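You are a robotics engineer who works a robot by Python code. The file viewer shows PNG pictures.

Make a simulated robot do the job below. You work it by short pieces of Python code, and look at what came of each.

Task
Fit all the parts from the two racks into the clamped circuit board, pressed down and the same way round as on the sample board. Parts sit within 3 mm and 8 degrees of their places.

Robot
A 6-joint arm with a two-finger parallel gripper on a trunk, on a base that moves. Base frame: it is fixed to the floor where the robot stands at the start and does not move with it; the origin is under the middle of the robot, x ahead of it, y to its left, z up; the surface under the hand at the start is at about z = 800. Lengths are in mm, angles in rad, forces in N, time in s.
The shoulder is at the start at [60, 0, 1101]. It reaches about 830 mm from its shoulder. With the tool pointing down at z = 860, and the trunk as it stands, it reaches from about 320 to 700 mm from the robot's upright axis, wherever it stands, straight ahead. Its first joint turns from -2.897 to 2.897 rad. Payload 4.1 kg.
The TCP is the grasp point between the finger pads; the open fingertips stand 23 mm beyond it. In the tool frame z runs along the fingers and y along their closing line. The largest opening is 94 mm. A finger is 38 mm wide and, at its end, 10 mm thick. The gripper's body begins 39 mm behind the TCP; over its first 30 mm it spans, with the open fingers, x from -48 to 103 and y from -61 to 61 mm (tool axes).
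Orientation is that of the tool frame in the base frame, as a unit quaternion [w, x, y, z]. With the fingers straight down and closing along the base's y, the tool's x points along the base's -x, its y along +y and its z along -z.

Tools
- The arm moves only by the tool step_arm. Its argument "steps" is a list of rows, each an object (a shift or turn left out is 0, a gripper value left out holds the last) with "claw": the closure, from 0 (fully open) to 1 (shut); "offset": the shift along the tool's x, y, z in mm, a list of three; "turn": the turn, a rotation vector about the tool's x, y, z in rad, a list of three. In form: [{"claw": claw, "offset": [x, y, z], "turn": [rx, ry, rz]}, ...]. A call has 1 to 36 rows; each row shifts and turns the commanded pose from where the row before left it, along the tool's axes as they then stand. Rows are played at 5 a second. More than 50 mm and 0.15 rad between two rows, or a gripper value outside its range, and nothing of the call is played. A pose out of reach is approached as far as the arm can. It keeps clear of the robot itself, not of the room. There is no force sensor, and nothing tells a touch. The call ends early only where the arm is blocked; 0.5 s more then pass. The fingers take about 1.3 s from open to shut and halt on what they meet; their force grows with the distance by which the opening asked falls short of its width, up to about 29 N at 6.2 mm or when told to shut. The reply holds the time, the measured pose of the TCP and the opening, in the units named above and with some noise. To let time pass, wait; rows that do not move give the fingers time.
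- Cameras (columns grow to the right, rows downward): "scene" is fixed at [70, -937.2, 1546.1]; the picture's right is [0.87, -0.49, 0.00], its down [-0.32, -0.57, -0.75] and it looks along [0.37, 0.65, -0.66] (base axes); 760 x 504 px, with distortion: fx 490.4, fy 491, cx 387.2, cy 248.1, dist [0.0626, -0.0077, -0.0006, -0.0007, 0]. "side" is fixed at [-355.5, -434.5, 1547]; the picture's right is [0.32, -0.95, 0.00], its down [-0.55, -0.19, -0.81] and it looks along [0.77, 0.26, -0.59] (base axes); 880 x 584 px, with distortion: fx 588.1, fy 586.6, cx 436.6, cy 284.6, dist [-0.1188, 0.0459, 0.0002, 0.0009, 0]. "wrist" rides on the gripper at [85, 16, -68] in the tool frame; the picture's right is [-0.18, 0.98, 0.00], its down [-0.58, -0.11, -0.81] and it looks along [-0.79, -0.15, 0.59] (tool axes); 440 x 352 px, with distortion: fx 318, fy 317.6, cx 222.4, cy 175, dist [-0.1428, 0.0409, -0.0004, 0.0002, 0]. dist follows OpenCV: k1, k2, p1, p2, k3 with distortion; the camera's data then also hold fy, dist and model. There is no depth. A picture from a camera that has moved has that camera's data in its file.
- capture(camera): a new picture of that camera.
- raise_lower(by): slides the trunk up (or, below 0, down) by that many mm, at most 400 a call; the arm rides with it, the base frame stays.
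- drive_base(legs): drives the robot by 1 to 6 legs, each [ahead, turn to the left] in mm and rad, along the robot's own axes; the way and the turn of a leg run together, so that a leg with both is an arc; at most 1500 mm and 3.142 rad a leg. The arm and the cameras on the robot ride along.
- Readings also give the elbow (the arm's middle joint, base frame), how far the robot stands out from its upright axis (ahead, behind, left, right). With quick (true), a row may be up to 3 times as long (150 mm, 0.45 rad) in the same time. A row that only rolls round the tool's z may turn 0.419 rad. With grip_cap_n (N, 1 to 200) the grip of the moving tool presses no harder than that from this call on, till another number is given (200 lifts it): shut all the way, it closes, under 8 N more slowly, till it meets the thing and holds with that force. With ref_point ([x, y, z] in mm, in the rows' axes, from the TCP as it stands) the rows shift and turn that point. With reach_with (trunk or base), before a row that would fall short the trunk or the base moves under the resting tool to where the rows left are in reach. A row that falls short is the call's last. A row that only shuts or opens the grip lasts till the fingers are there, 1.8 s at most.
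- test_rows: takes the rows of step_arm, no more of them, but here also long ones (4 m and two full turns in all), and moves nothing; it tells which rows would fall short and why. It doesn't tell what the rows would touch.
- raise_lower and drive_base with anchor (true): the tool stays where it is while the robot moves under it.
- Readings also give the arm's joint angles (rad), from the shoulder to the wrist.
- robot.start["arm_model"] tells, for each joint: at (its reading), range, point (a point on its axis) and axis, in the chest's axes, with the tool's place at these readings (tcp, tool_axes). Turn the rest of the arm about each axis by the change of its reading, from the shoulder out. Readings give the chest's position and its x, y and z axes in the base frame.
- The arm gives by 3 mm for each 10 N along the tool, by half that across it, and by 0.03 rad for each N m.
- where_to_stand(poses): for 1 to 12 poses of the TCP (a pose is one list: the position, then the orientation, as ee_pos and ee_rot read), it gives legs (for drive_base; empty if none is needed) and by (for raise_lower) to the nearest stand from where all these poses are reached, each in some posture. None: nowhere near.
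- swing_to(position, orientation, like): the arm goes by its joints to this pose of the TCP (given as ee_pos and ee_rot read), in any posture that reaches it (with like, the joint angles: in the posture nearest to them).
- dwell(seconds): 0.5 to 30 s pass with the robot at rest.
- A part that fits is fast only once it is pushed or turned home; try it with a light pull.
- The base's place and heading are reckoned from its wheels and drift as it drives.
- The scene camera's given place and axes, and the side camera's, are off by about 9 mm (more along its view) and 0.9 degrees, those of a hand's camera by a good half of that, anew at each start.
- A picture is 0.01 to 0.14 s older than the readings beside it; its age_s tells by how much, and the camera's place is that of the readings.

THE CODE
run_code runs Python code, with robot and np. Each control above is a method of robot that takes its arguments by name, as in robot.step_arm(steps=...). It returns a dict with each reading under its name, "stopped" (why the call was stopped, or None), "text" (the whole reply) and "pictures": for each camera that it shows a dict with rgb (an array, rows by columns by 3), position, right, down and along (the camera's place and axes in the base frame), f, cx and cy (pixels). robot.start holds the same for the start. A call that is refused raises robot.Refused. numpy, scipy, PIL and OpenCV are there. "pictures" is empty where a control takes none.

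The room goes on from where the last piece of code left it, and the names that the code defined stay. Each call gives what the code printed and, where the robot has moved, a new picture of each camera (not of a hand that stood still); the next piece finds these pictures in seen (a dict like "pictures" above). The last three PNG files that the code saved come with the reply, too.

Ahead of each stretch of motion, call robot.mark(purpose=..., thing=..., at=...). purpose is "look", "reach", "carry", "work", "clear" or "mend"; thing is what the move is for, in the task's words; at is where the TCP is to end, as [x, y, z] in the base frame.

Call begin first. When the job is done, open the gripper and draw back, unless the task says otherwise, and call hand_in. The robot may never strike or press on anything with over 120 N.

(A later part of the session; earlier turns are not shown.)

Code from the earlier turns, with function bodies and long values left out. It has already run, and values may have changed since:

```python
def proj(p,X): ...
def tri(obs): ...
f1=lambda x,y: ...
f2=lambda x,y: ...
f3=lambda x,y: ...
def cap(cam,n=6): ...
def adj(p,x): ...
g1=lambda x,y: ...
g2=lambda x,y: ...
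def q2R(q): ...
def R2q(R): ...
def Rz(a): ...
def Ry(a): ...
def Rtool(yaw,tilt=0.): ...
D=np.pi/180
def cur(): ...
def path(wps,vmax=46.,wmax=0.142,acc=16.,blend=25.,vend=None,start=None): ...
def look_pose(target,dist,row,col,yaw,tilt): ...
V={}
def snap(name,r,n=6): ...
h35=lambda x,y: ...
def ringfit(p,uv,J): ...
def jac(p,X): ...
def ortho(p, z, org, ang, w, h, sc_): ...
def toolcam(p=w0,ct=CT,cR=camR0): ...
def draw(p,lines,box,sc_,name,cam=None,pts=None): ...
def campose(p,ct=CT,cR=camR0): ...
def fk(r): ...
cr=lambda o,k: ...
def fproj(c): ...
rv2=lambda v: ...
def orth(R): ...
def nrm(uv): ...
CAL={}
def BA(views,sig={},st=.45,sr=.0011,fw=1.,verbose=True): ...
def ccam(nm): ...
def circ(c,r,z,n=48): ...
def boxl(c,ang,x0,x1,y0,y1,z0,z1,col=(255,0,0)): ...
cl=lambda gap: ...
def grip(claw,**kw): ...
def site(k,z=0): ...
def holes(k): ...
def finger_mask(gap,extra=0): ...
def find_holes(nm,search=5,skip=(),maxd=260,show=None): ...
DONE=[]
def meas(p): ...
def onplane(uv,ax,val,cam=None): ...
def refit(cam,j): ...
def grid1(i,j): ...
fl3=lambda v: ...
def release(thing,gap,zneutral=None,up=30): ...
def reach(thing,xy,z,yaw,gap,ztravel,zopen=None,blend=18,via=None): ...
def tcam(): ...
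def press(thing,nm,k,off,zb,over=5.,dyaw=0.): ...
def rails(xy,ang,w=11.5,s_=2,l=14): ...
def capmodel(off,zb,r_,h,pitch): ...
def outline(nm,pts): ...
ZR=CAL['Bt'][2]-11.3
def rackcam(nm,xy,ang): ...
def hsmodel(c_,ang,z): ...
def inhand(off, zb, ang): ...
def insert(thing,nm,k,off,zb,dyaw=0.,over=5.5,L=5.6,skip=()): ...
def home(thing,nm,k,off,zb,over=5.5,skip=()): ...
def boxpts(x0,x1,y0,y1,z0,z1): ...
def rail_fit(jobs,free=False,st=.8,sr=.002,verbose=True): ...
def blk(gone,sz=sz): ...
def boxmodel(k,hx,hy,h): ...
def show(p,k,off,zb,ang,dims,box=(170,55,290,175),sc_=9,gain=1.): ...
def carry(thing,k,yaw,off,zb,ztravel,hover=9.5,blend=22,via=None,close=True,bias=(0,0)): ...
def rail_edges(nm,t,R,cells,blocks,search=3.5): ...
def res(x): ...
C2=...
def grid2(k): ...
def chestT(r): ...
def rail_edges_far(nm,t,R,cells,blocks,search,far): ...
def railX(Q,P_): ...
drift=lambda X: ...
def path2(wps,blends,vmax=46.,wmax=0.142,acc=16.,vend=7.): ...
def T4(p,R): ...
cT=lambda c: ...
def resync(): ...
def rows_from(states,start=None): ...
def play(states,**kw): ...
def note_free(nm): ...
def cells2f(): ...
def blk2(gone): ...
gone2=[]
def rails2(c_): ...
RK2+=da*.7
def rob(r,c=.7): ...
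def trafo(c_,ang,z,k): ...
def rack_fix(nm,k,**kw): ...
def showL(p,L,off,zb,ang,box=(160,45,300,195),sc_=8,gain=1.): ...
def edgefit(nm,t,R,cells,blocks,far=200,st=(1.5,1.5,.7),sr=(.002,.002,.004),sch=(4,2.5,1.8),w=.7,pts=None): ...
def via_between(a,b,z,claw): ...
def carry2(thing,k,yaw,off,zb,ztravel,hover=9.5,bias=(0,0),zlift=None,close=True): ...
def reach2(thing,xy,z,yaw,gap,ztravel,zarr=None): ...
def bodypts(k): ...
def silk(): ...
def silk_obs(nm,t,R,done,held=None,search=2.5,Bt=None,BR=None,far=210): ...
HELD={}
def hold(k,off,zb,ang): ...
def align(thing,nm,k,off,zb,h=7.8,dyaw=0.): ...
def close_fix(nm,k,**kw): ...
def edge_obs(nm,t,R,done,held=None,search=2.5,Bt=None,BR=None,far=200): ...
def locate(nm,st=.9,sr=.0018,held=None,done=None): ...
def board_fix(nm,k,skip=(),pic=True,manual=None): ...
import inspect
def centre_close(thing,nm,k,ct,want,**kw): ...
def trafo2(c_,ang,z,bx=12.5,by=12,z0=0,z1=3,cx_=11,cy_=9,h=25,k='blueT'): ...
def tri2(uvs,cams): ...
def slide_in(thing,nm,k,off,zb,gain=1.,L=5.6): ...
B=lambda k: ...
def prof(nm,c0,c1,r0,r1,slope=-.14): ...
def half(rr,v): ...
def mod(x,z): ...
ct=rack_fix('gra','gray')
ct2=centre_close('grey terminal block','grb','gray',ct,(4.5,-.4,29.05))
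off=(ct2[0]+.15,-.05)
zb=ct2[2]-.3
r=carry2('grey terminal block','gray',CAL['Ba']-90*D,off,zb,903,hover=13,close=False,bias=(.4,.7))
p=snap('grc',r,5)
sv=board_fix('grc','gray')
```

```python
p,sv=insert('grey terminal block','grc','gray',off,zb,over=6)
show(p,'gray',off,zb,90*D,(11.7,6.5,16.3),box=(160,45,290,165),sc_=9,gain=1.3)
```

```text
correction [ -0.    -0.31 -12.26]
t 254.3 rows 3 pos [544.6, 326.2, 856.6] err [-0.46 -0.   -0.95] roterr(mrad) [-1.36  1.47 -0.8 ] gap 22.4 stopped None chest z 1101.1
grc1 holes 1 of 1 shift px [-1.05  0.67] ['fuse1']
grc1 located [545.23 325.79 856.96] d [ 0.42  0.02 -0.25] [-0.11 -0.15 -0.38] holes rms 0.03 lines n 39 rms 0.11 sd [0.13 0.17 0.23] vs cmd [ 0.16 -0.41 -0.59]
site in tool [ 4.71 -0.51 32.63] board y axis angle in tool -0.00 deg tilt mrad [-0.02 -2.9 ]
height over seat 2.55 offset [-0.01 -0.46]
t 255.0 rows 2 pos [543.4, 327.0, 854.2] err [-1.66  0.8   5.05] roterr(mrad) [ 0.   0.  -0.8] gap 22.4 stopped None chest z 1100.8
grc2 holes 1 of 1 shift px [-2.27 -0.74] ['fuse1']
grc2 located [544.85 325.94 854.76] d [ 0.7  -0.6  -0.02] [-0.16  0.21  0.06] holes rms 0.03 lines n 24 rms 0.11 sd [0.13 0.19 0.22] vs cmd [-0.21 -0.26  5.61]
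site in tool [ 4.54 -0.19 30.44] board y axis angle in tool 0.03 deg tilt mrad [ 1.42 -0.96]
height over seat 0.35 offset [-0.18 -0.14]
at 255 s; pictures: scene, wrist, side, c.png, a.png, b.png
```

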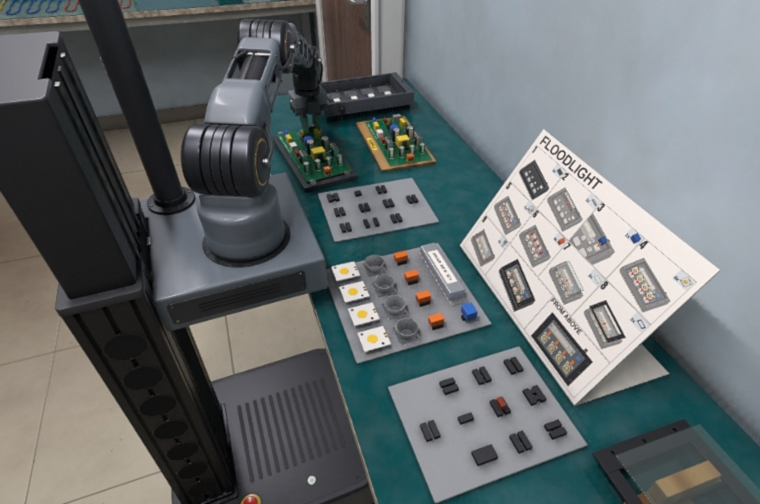

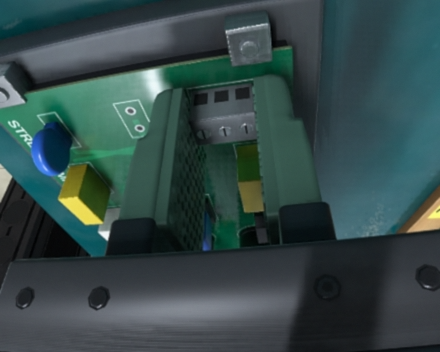

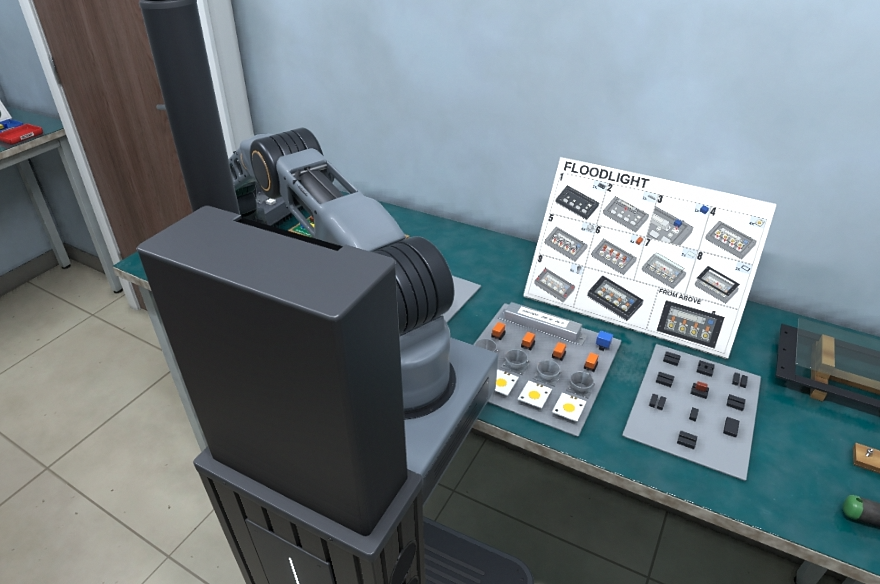

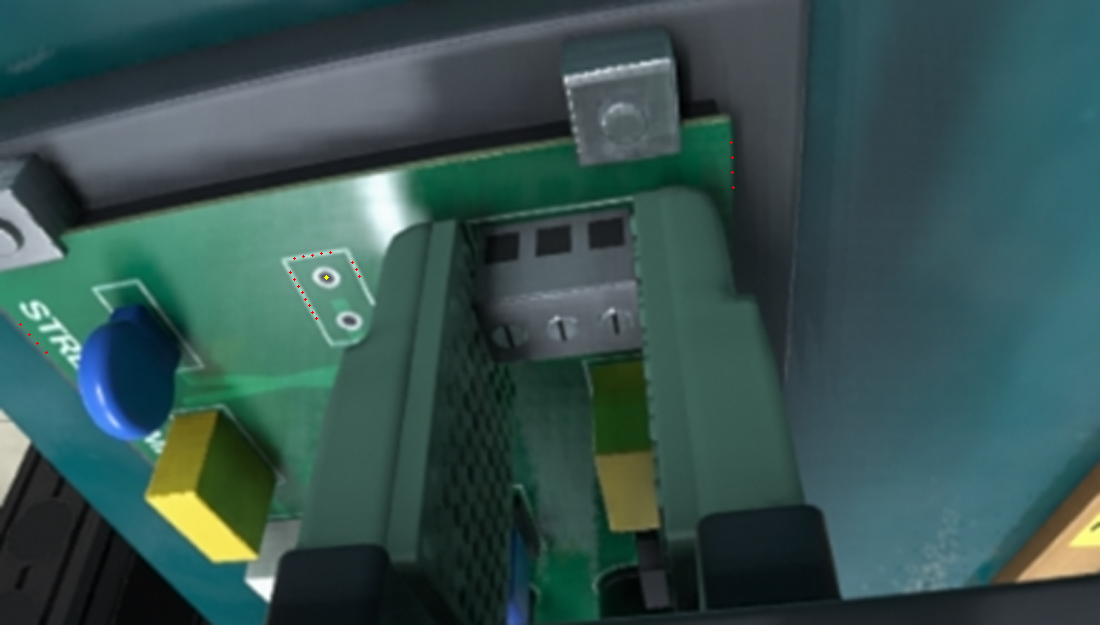

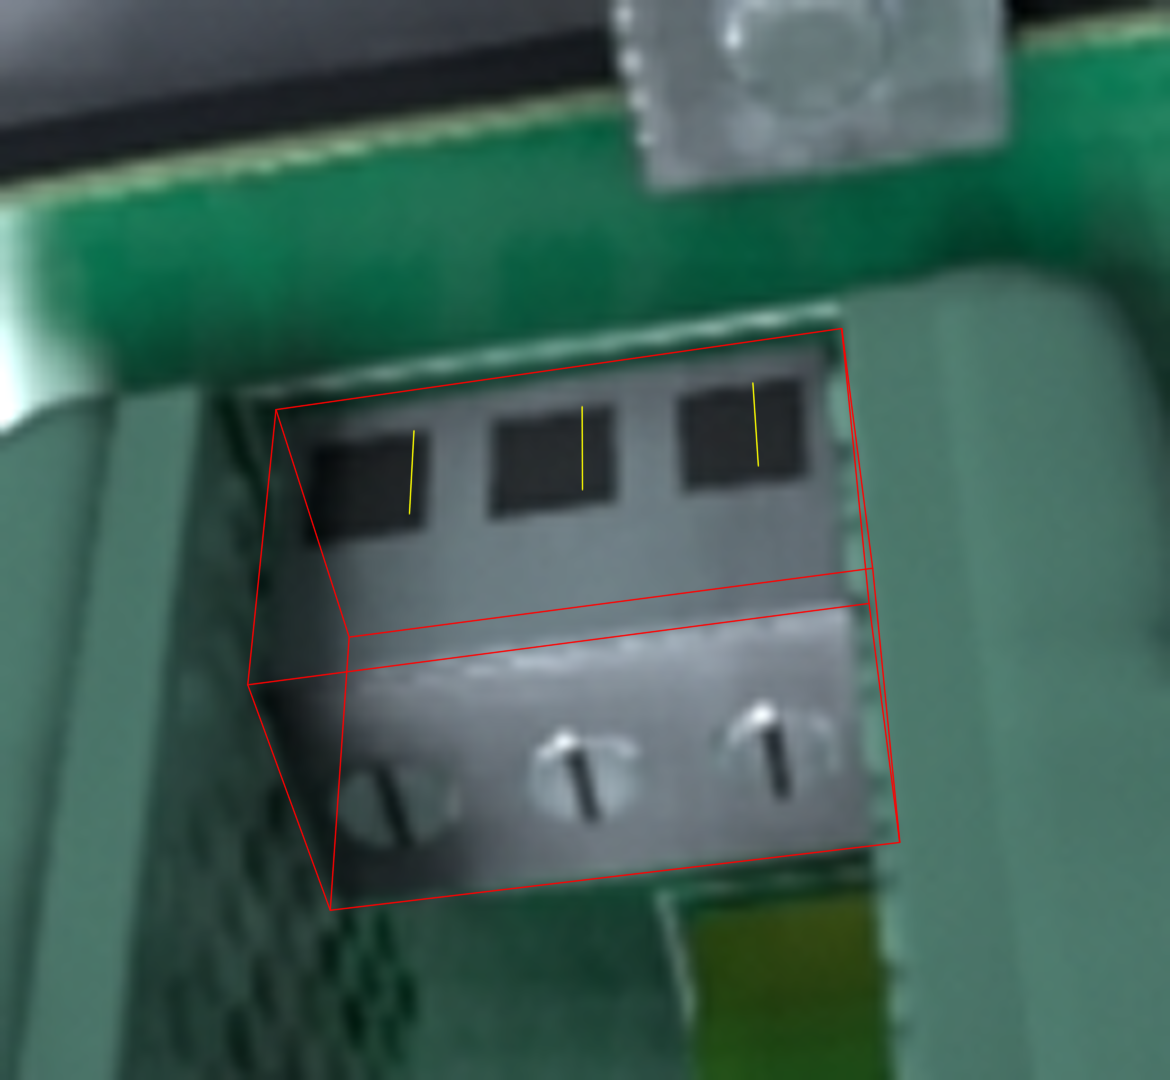

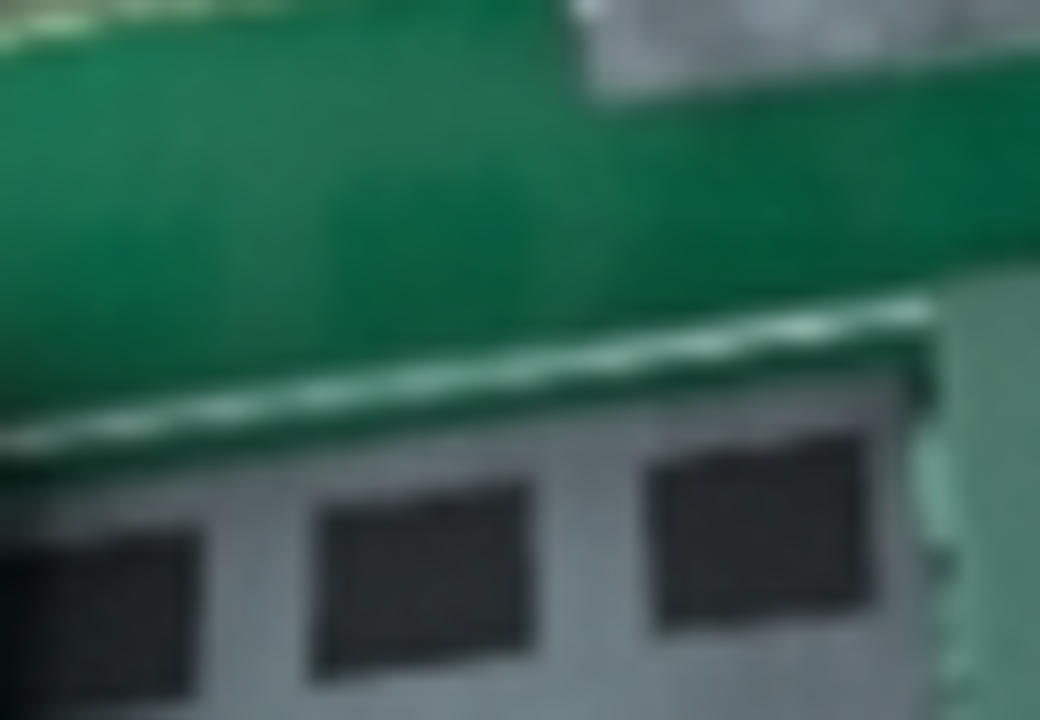

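```python
release('grey terminal block',30,CAL['neutral']+.2);DONE.append('gray');gone2.append('gray');HELD.clear();resync()
r=reach2('fuse',grid2('fuse')+(Rz(RK2)@[0,2.3,0])[:2]+[-2.6,1.2],841.8,RK2-90*D,22,902)
p=snap('fua',r,5);note_free('fua');ct=rack_fix('fua','fuse')
show(p,'fuse',ct[:2],ct[2],90*D,(4.5,9,14),gain=1.5)
```

```text
t 256.2 rows 2 pos [543.9, 327.2, 854.5] err [-1.16  1.   -0.85] roterr(mrad) [-1.36  1.47 -0.8 ] gap 30.5 stopped None chest z 1100.5
resync [ 0.05 -0.03 -0.08] [-0.08  0.06  0.29] shift now [-0.05 -0.03 -0.1 ] rms 1.056122649466625
t 262.2 rows 28 pos [453.4, -639.1, 840.2] err [ 1.56 -1.3  -1.6 ] roterr(mrad) [-2.82  0.26  4.23] gap 22.4 stopped None chest z 1100.5
fua n 113 d [0.77 0.78 1.29] [ 1.78 -0.43  0.99] sd [0.14 0.12 0.18 1.63 1.42 1.38] rms 0.29564340052931626 []
cell in tool [-2.29 -0.   29.42] rack y axis in tool 0.36 deg tilt [-0.29  0.5 ] vs cmd [ 2.57 -1.2   0.68]
at 262 s; pictures: scene, wrist, side, c.png, a.png, b.png
```

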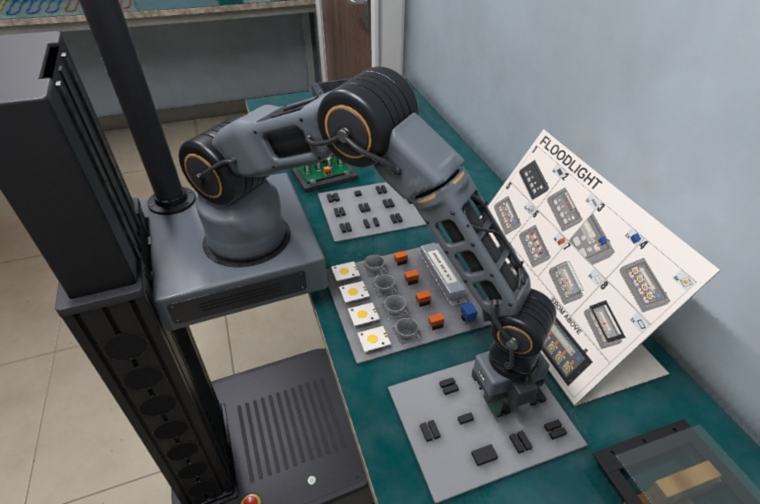

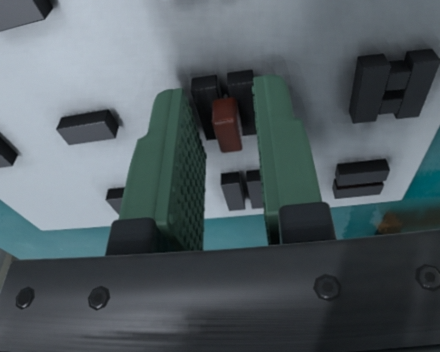

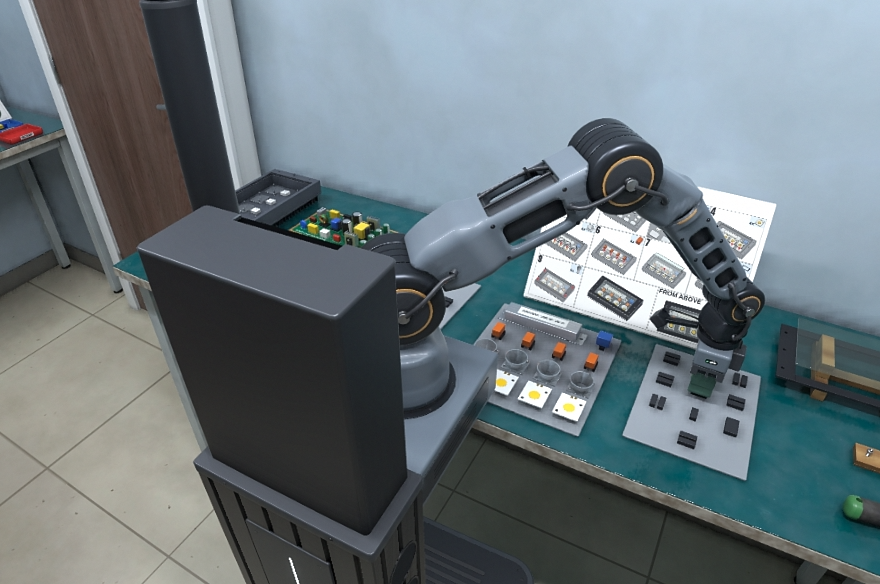

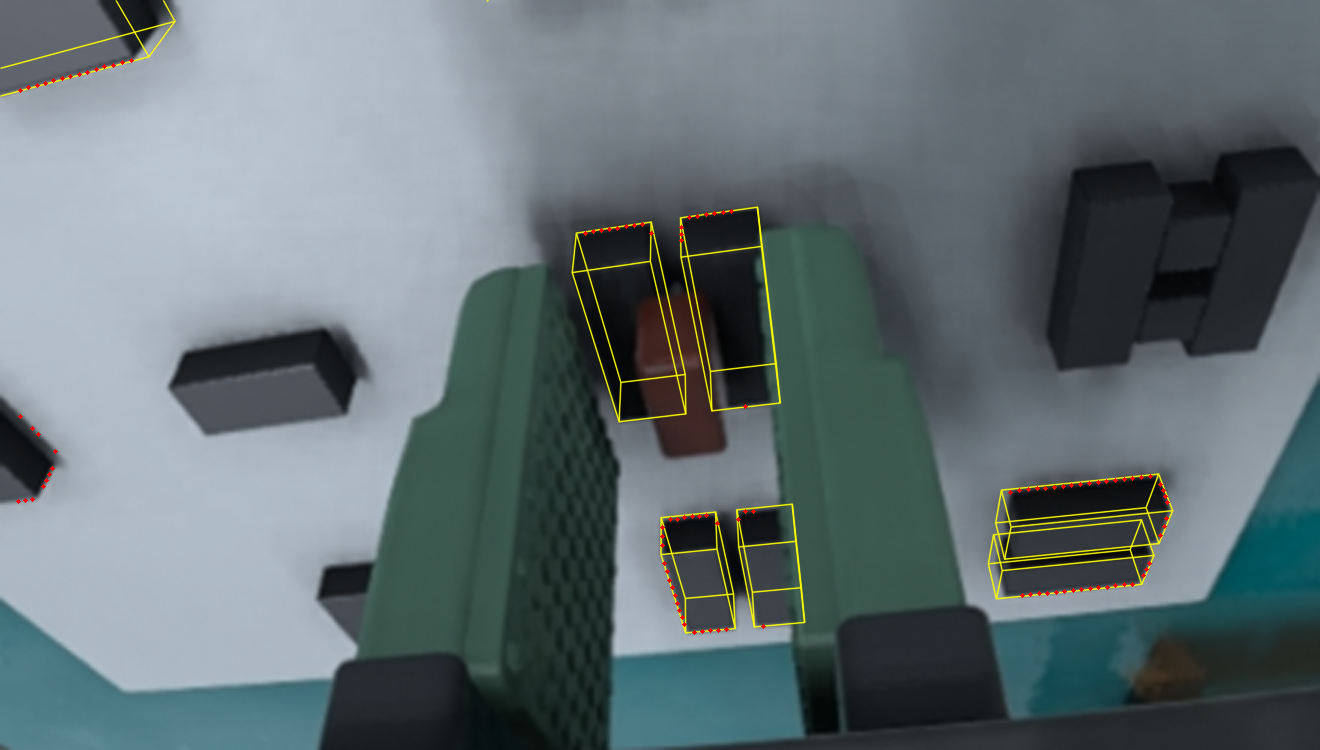

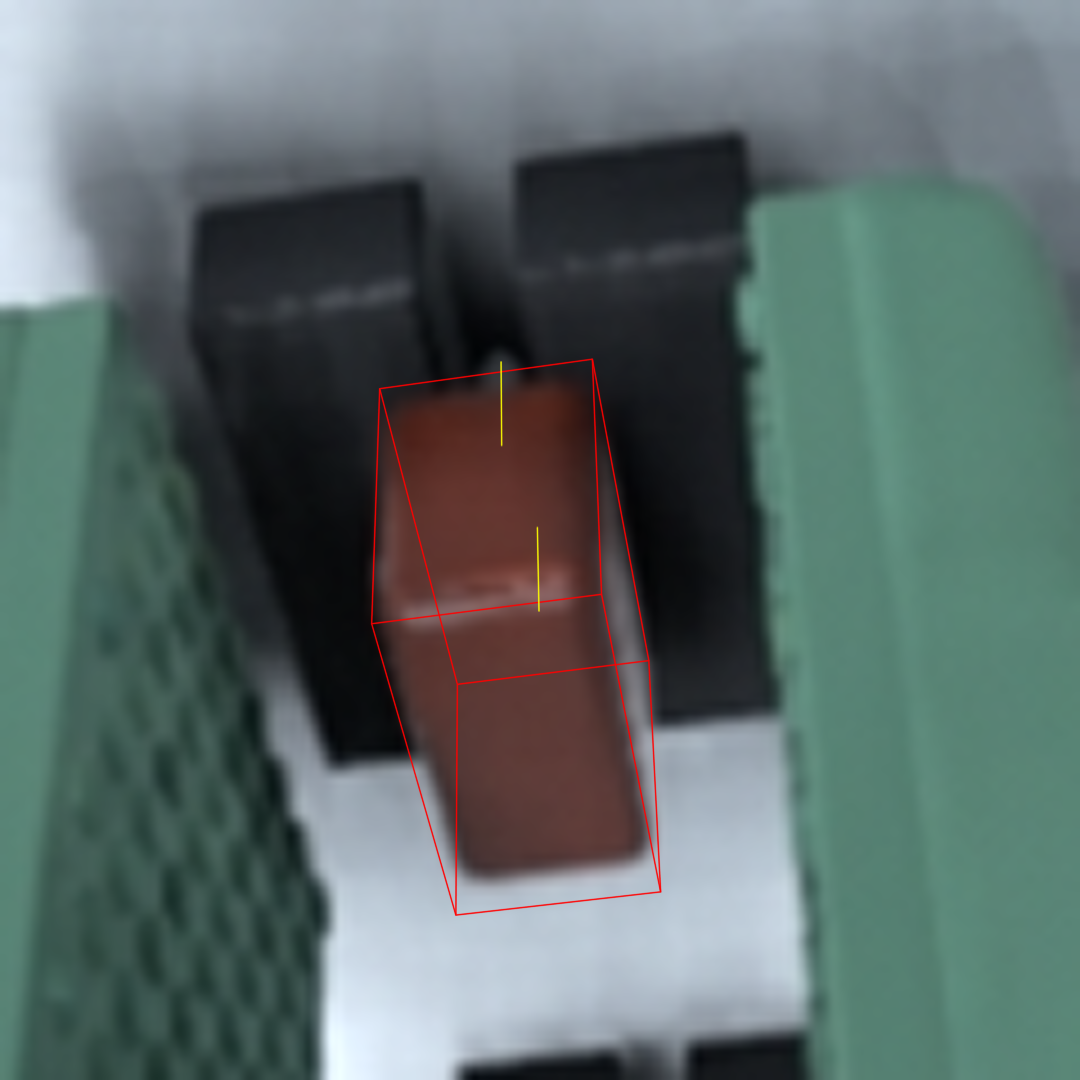

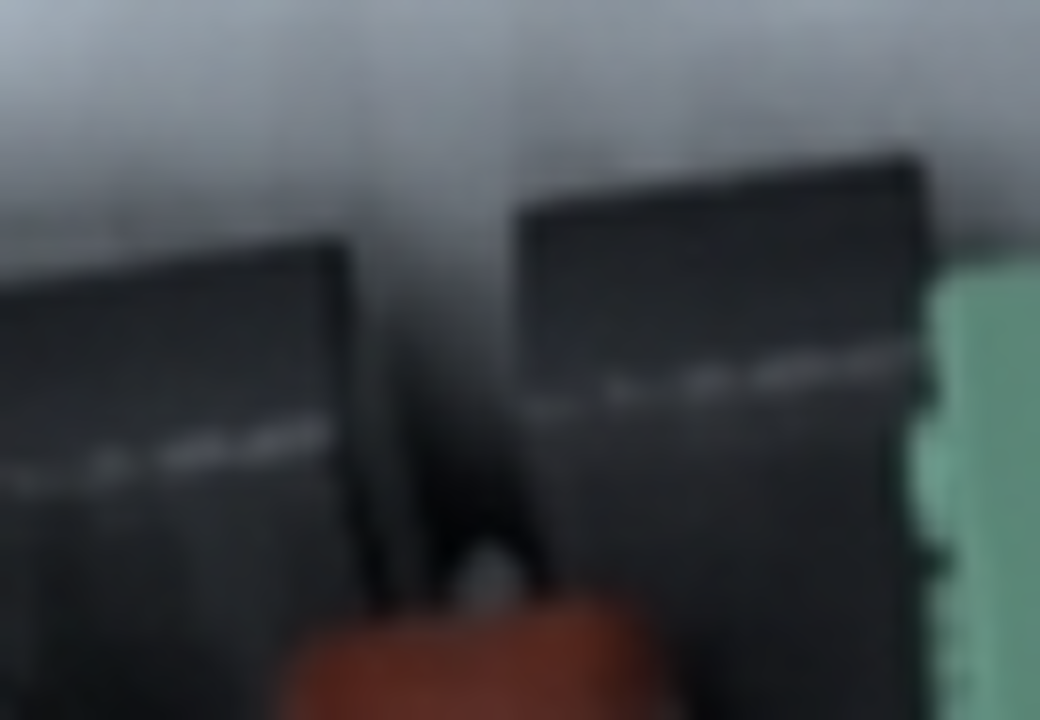

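```python
ct2=close_fix('fub','fuse')
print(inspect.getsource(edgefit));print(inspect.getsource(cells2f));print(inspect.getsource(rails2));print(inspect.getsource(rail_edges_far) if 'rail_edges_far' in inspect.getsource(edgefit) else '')
show(V['fub'],'fuse',ct2[:2],ct2[2],90*D,(4.5,9,13.3),gain=2)
```

```text
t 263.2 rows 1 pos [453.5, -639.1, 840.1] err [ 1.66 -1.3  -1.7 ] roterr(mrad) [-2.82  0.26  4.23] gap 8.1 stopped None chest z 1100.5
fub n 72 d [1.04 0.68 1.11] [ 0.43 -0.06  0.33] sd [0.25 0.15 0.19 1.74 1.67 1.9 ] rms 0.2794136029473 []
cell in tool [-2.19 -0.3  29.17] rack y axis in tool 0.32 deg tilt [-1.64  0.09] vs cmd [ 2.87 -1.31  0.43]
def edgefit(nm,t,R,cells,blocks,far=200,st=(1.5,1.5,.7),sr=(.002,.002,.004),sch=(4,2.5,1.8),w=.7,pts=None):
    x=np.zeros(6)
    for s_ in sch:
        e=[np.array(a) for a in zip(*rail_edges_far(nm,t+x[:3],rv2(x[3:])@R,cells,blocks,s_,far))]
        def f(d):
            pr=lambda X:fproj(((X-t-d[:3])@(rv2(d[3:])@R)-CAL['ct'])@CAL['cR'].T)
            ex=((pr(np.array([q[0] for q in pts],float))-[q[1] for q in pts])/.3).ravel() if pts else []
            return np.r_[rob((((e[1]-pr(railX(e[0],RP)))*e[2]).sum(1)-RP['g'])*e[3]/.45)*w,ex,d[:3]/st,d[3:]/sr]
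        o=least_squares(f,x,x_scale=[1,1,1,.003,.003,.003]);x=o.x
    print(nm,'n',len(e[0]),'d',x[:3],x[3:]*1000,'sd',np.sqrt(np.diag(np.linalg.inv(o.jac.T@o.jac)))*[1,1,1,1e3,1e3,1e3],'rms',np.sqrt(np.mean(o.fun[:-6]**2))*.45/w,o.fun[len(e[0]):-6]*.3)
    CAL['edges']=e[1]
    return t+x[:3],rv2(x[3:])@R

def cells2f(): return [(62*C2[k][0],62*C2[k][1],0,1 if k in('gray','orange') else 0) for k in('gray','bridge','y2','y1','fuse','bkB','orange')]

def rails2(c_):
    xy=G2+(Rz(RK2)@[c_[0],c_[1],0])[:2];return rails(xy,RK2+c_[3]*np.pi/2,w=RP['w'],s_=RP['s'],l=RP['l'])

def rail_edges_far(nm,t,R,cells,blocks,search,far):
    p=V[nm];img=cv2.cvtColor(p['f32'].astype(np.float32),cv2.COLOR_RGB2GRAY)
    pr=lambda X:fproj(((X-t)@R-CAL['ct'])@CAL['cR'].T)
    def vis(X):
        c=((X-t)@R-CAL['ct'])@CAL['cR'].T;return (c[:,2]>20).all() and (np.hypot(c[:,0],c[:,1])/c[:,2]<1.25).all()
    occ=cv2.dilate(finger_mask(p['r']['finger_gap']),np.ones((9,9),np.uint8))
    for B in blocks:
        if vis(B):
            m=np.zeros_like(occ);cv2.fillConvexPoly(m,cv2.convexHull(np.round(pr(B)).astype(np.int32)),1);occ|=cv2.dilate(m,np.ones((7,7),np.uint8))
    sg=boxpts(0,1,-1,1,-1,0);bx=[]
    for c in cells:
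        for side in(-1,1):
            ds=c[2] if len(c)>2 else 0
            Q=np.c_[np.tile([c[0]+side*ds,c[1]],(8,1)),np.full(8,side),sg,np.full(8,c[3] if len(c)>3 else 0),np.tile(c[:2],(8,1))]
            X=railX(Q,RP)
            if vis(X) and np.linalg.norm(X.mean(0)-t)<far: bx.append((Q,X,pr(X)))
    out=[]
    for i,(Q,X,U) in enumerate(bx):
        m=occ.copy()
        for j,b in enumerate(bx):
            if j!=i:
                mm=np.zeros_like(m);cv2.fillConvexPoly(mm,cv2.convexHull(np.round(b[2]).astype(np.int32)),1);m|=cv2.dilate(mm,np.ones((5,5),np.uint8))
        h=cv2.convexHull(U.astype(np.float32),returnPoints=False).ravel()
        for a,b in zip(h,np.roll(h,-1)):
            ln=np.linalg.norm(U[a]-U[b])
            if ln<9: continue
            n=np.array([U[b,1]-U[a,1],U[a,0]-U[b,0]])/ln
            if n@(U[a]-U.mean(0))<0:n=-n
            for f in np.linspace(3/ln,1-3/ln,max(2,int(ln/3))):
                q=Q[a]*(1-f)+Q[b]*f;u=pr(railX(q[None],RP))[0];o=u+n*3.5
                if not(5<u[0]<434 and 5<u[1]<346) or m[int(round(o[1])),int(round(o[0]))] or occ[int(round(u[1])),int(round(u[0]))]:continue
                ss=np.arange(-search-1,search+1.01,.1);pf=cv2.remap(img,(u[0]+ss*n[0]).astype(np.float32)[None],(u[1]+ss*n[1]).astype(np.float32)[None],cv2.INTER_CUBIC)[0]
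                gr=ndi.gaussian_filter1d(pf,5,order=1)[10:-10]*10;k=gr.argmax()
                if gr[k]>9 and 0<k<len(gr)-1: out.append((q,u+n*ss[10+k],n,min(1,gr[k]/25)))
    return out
at 263 s; pictures: scene, wrist, side, c.png, a.png, b.png
```

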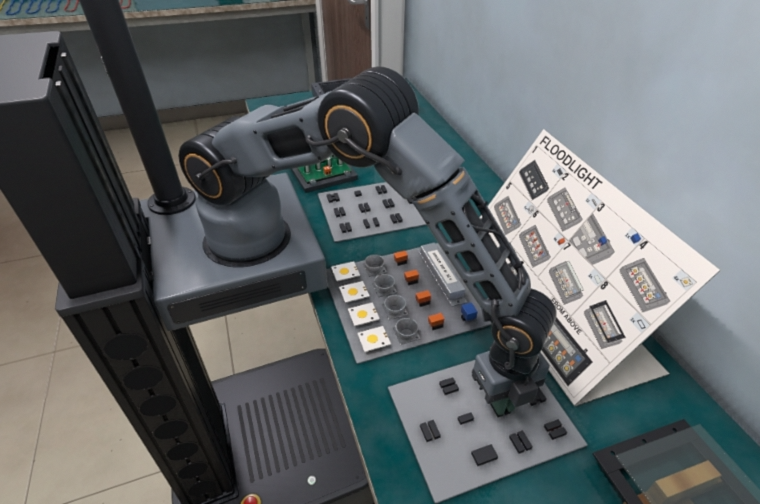

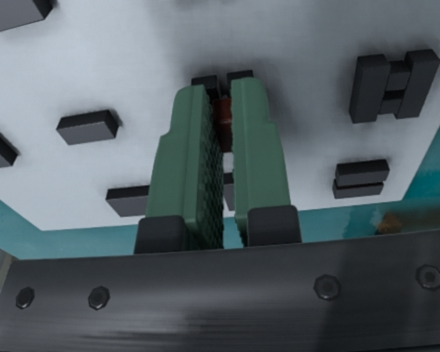

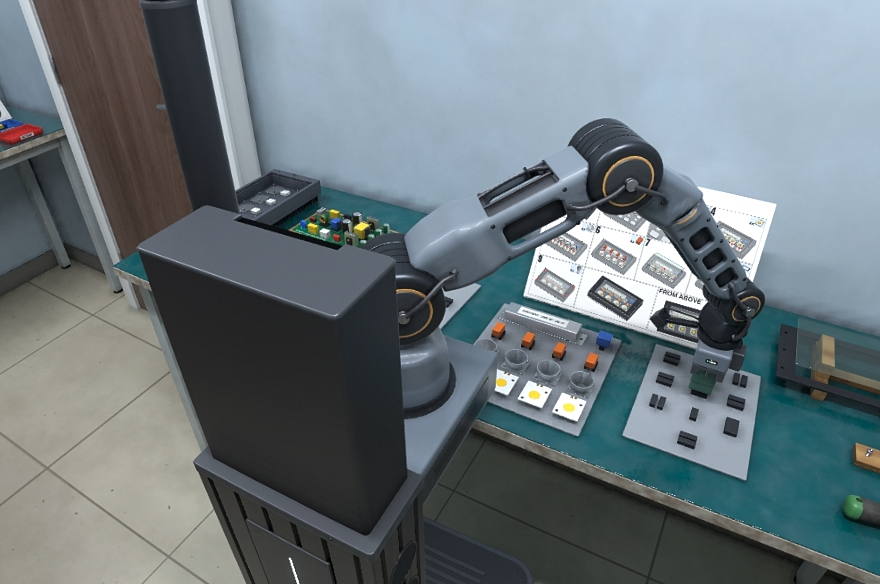

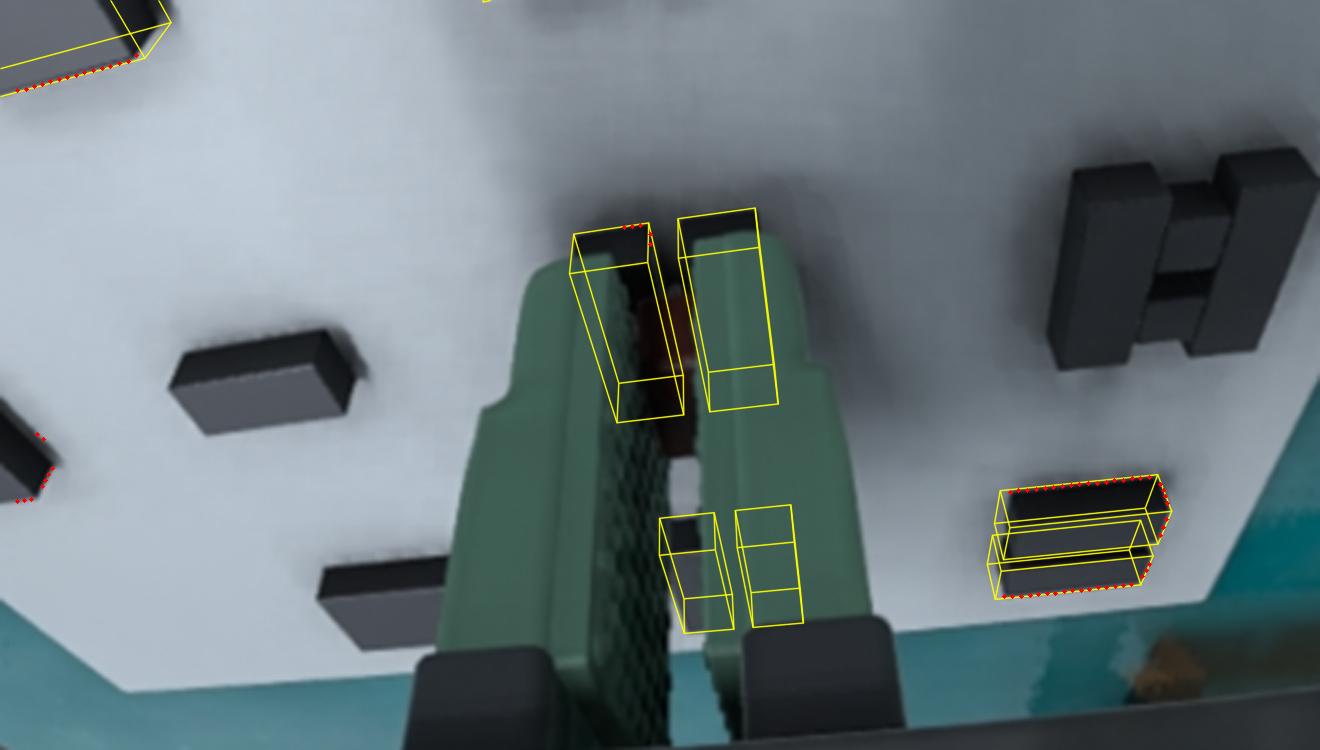

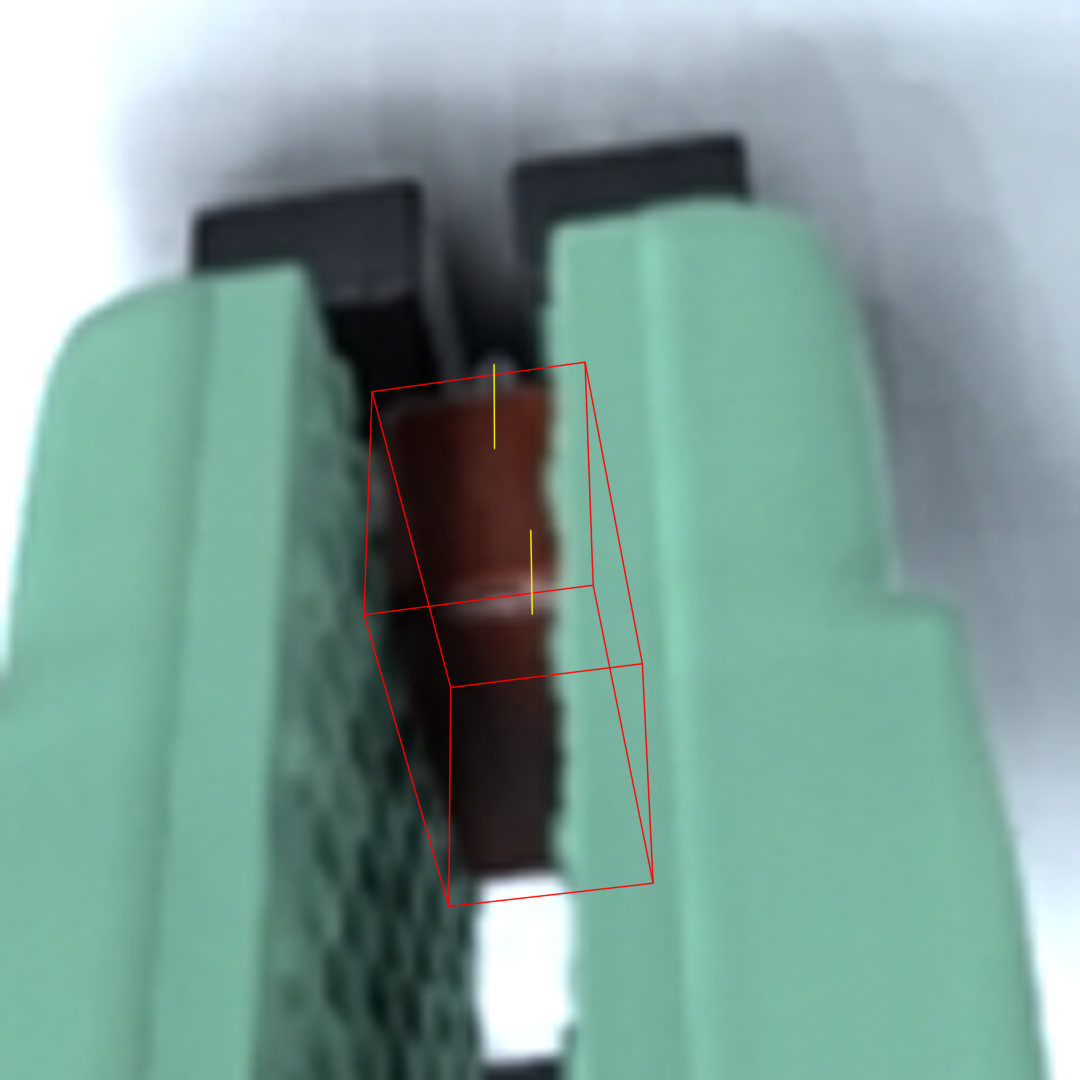

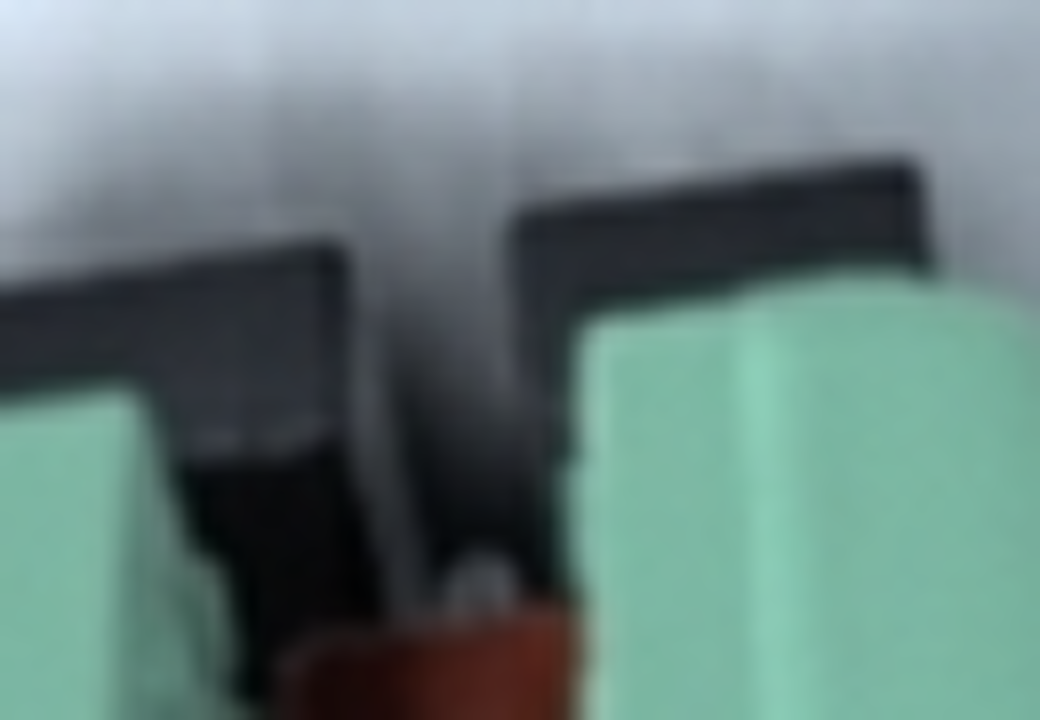

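```python
def cells2f(): return [(62*C2[k][0],62*C2[k][1],0,0) for k in('bridge','y2','y1','fuse','bkB')]
for nm in ['fua','fub']:
    c_=rack_fix(nm,'fuse');t,R=meas(V[nm]);print('arm height over rails',t[2]-ZR)
c_=rack_fix('fua','fuse')
```

```text
fua n 54 d [0.71 0.15 0.53] [-0.08 -0.65 -2.61] sd [0.15 0.19 0.24 1.72 1.71 1.74] rms 0.10091168125733979 []
cell in tool [-1.62  0.06 28.67] rack y axis in tool 0.15 deg tilt [-2.16  0.71] vs cmd [ 2.41 -1.8  -0.08]
arm height over rails 28.132252604238374
fub n 16 d [-1.91  0.06  0.37] [-0.02  0.31 -0.93] sd [0.72 0.45 0.56 1.99 1.86 2.95] rms 0.3415810505550343 []
cell in tool [-1.57  2.67 28.44] rack y axis in tool 0.25 deg tilt [-2.08 -0.28] vs cmd [-0.15 -1.39 -0.3 ]
arm height over rails 28.06225430907523
fua n 54 d [0.71 0.15 0.53] [-0.08 -0.65 -2.61] sd [0.15 0.19 0.24 1.72 1.71 1.74] rms 0.10091168125733979 []
cell in tool [-1.62  0.06 28.67] rack y axis in tool 0.15 deg tilt [-2.16  0.71] vs cmd [ 2.41 -1.8  -0.08]
at 263 s; pictures: c.png
```

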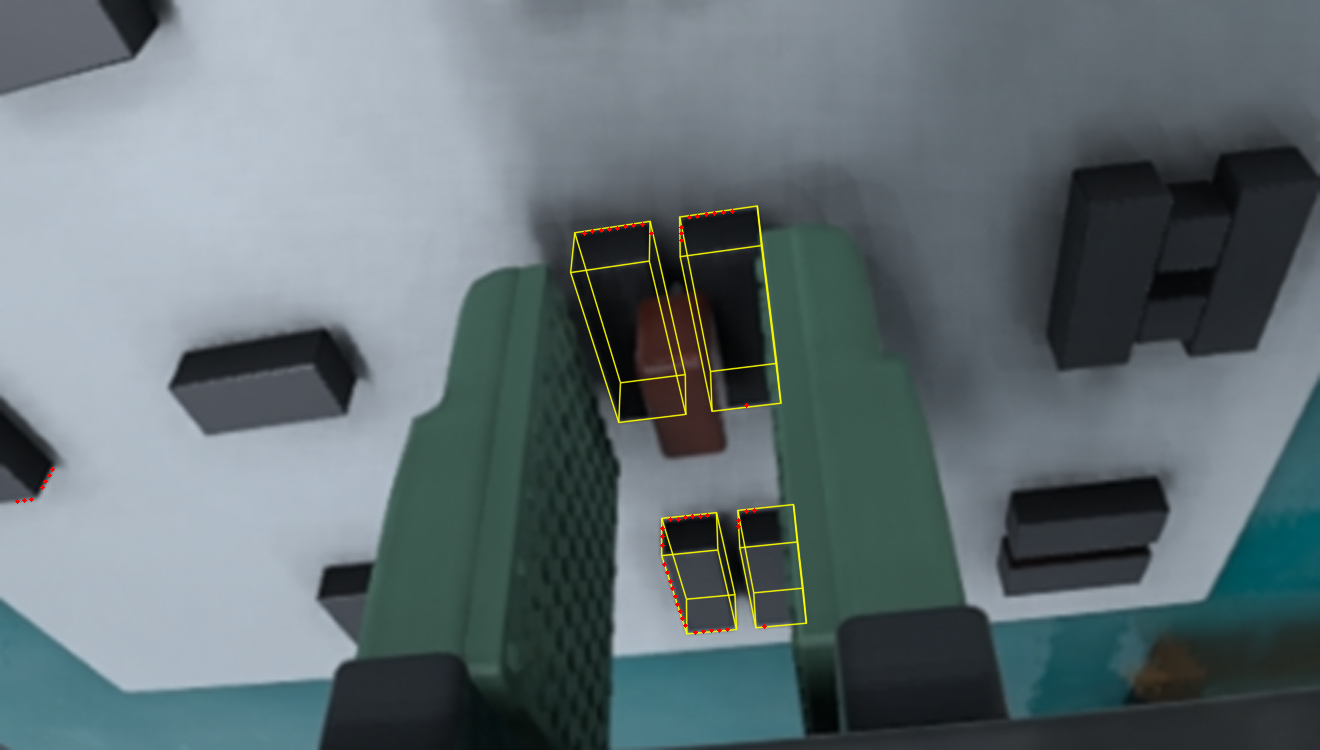

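```python
off=(-1.33,-.15);zb=28.1
r=carry2('fuse','fuse',CAL['Ba']-90*D,off,zb,903,hover=10,close=False,bias=(.3,.5))
p=snap('fuc',r,5);note_free('fuc');hold('fuse',off,zb,90*D)
sv=board_fix('fuc','fuse');print('offset',sv[:2]-off,'height',sv[2]-zb)
show(p,'fuse',off,zb,90*D,(4.5,9,13.3),gain=1.5)
```

```text
t 269.0 rows 27 pos [507.2, 331.5, 861.6] err [-0.14  0.34 -0.83] roterr(mrad) [0.1  2.83 2.02] gap 8.1 stopped None chest z 1100.5
fuc holes 1 of 1 shift px [-2.46  0.32] ['fuse1']
fuc located [508.78 331.04 862.32] d [ 0.92 -0.26 -0.26] [ 0.05 -1.14 -0.01] holes rms 0.04 lines n 62 rms 0.13 sd [0.08 0.1  0.12] vs cmd [ 1.44 -0.12 -0.12]
site in tool [-1.81 -1.79 37.99] board y axis angle in tool 0.15 deg tilt mrad [-0.2  -1.85]
offset [-0.48 -1.64] height 9.887855979788085
at 269 s; pictures: scene, wrist, side, c.png, a.png, b.png
```

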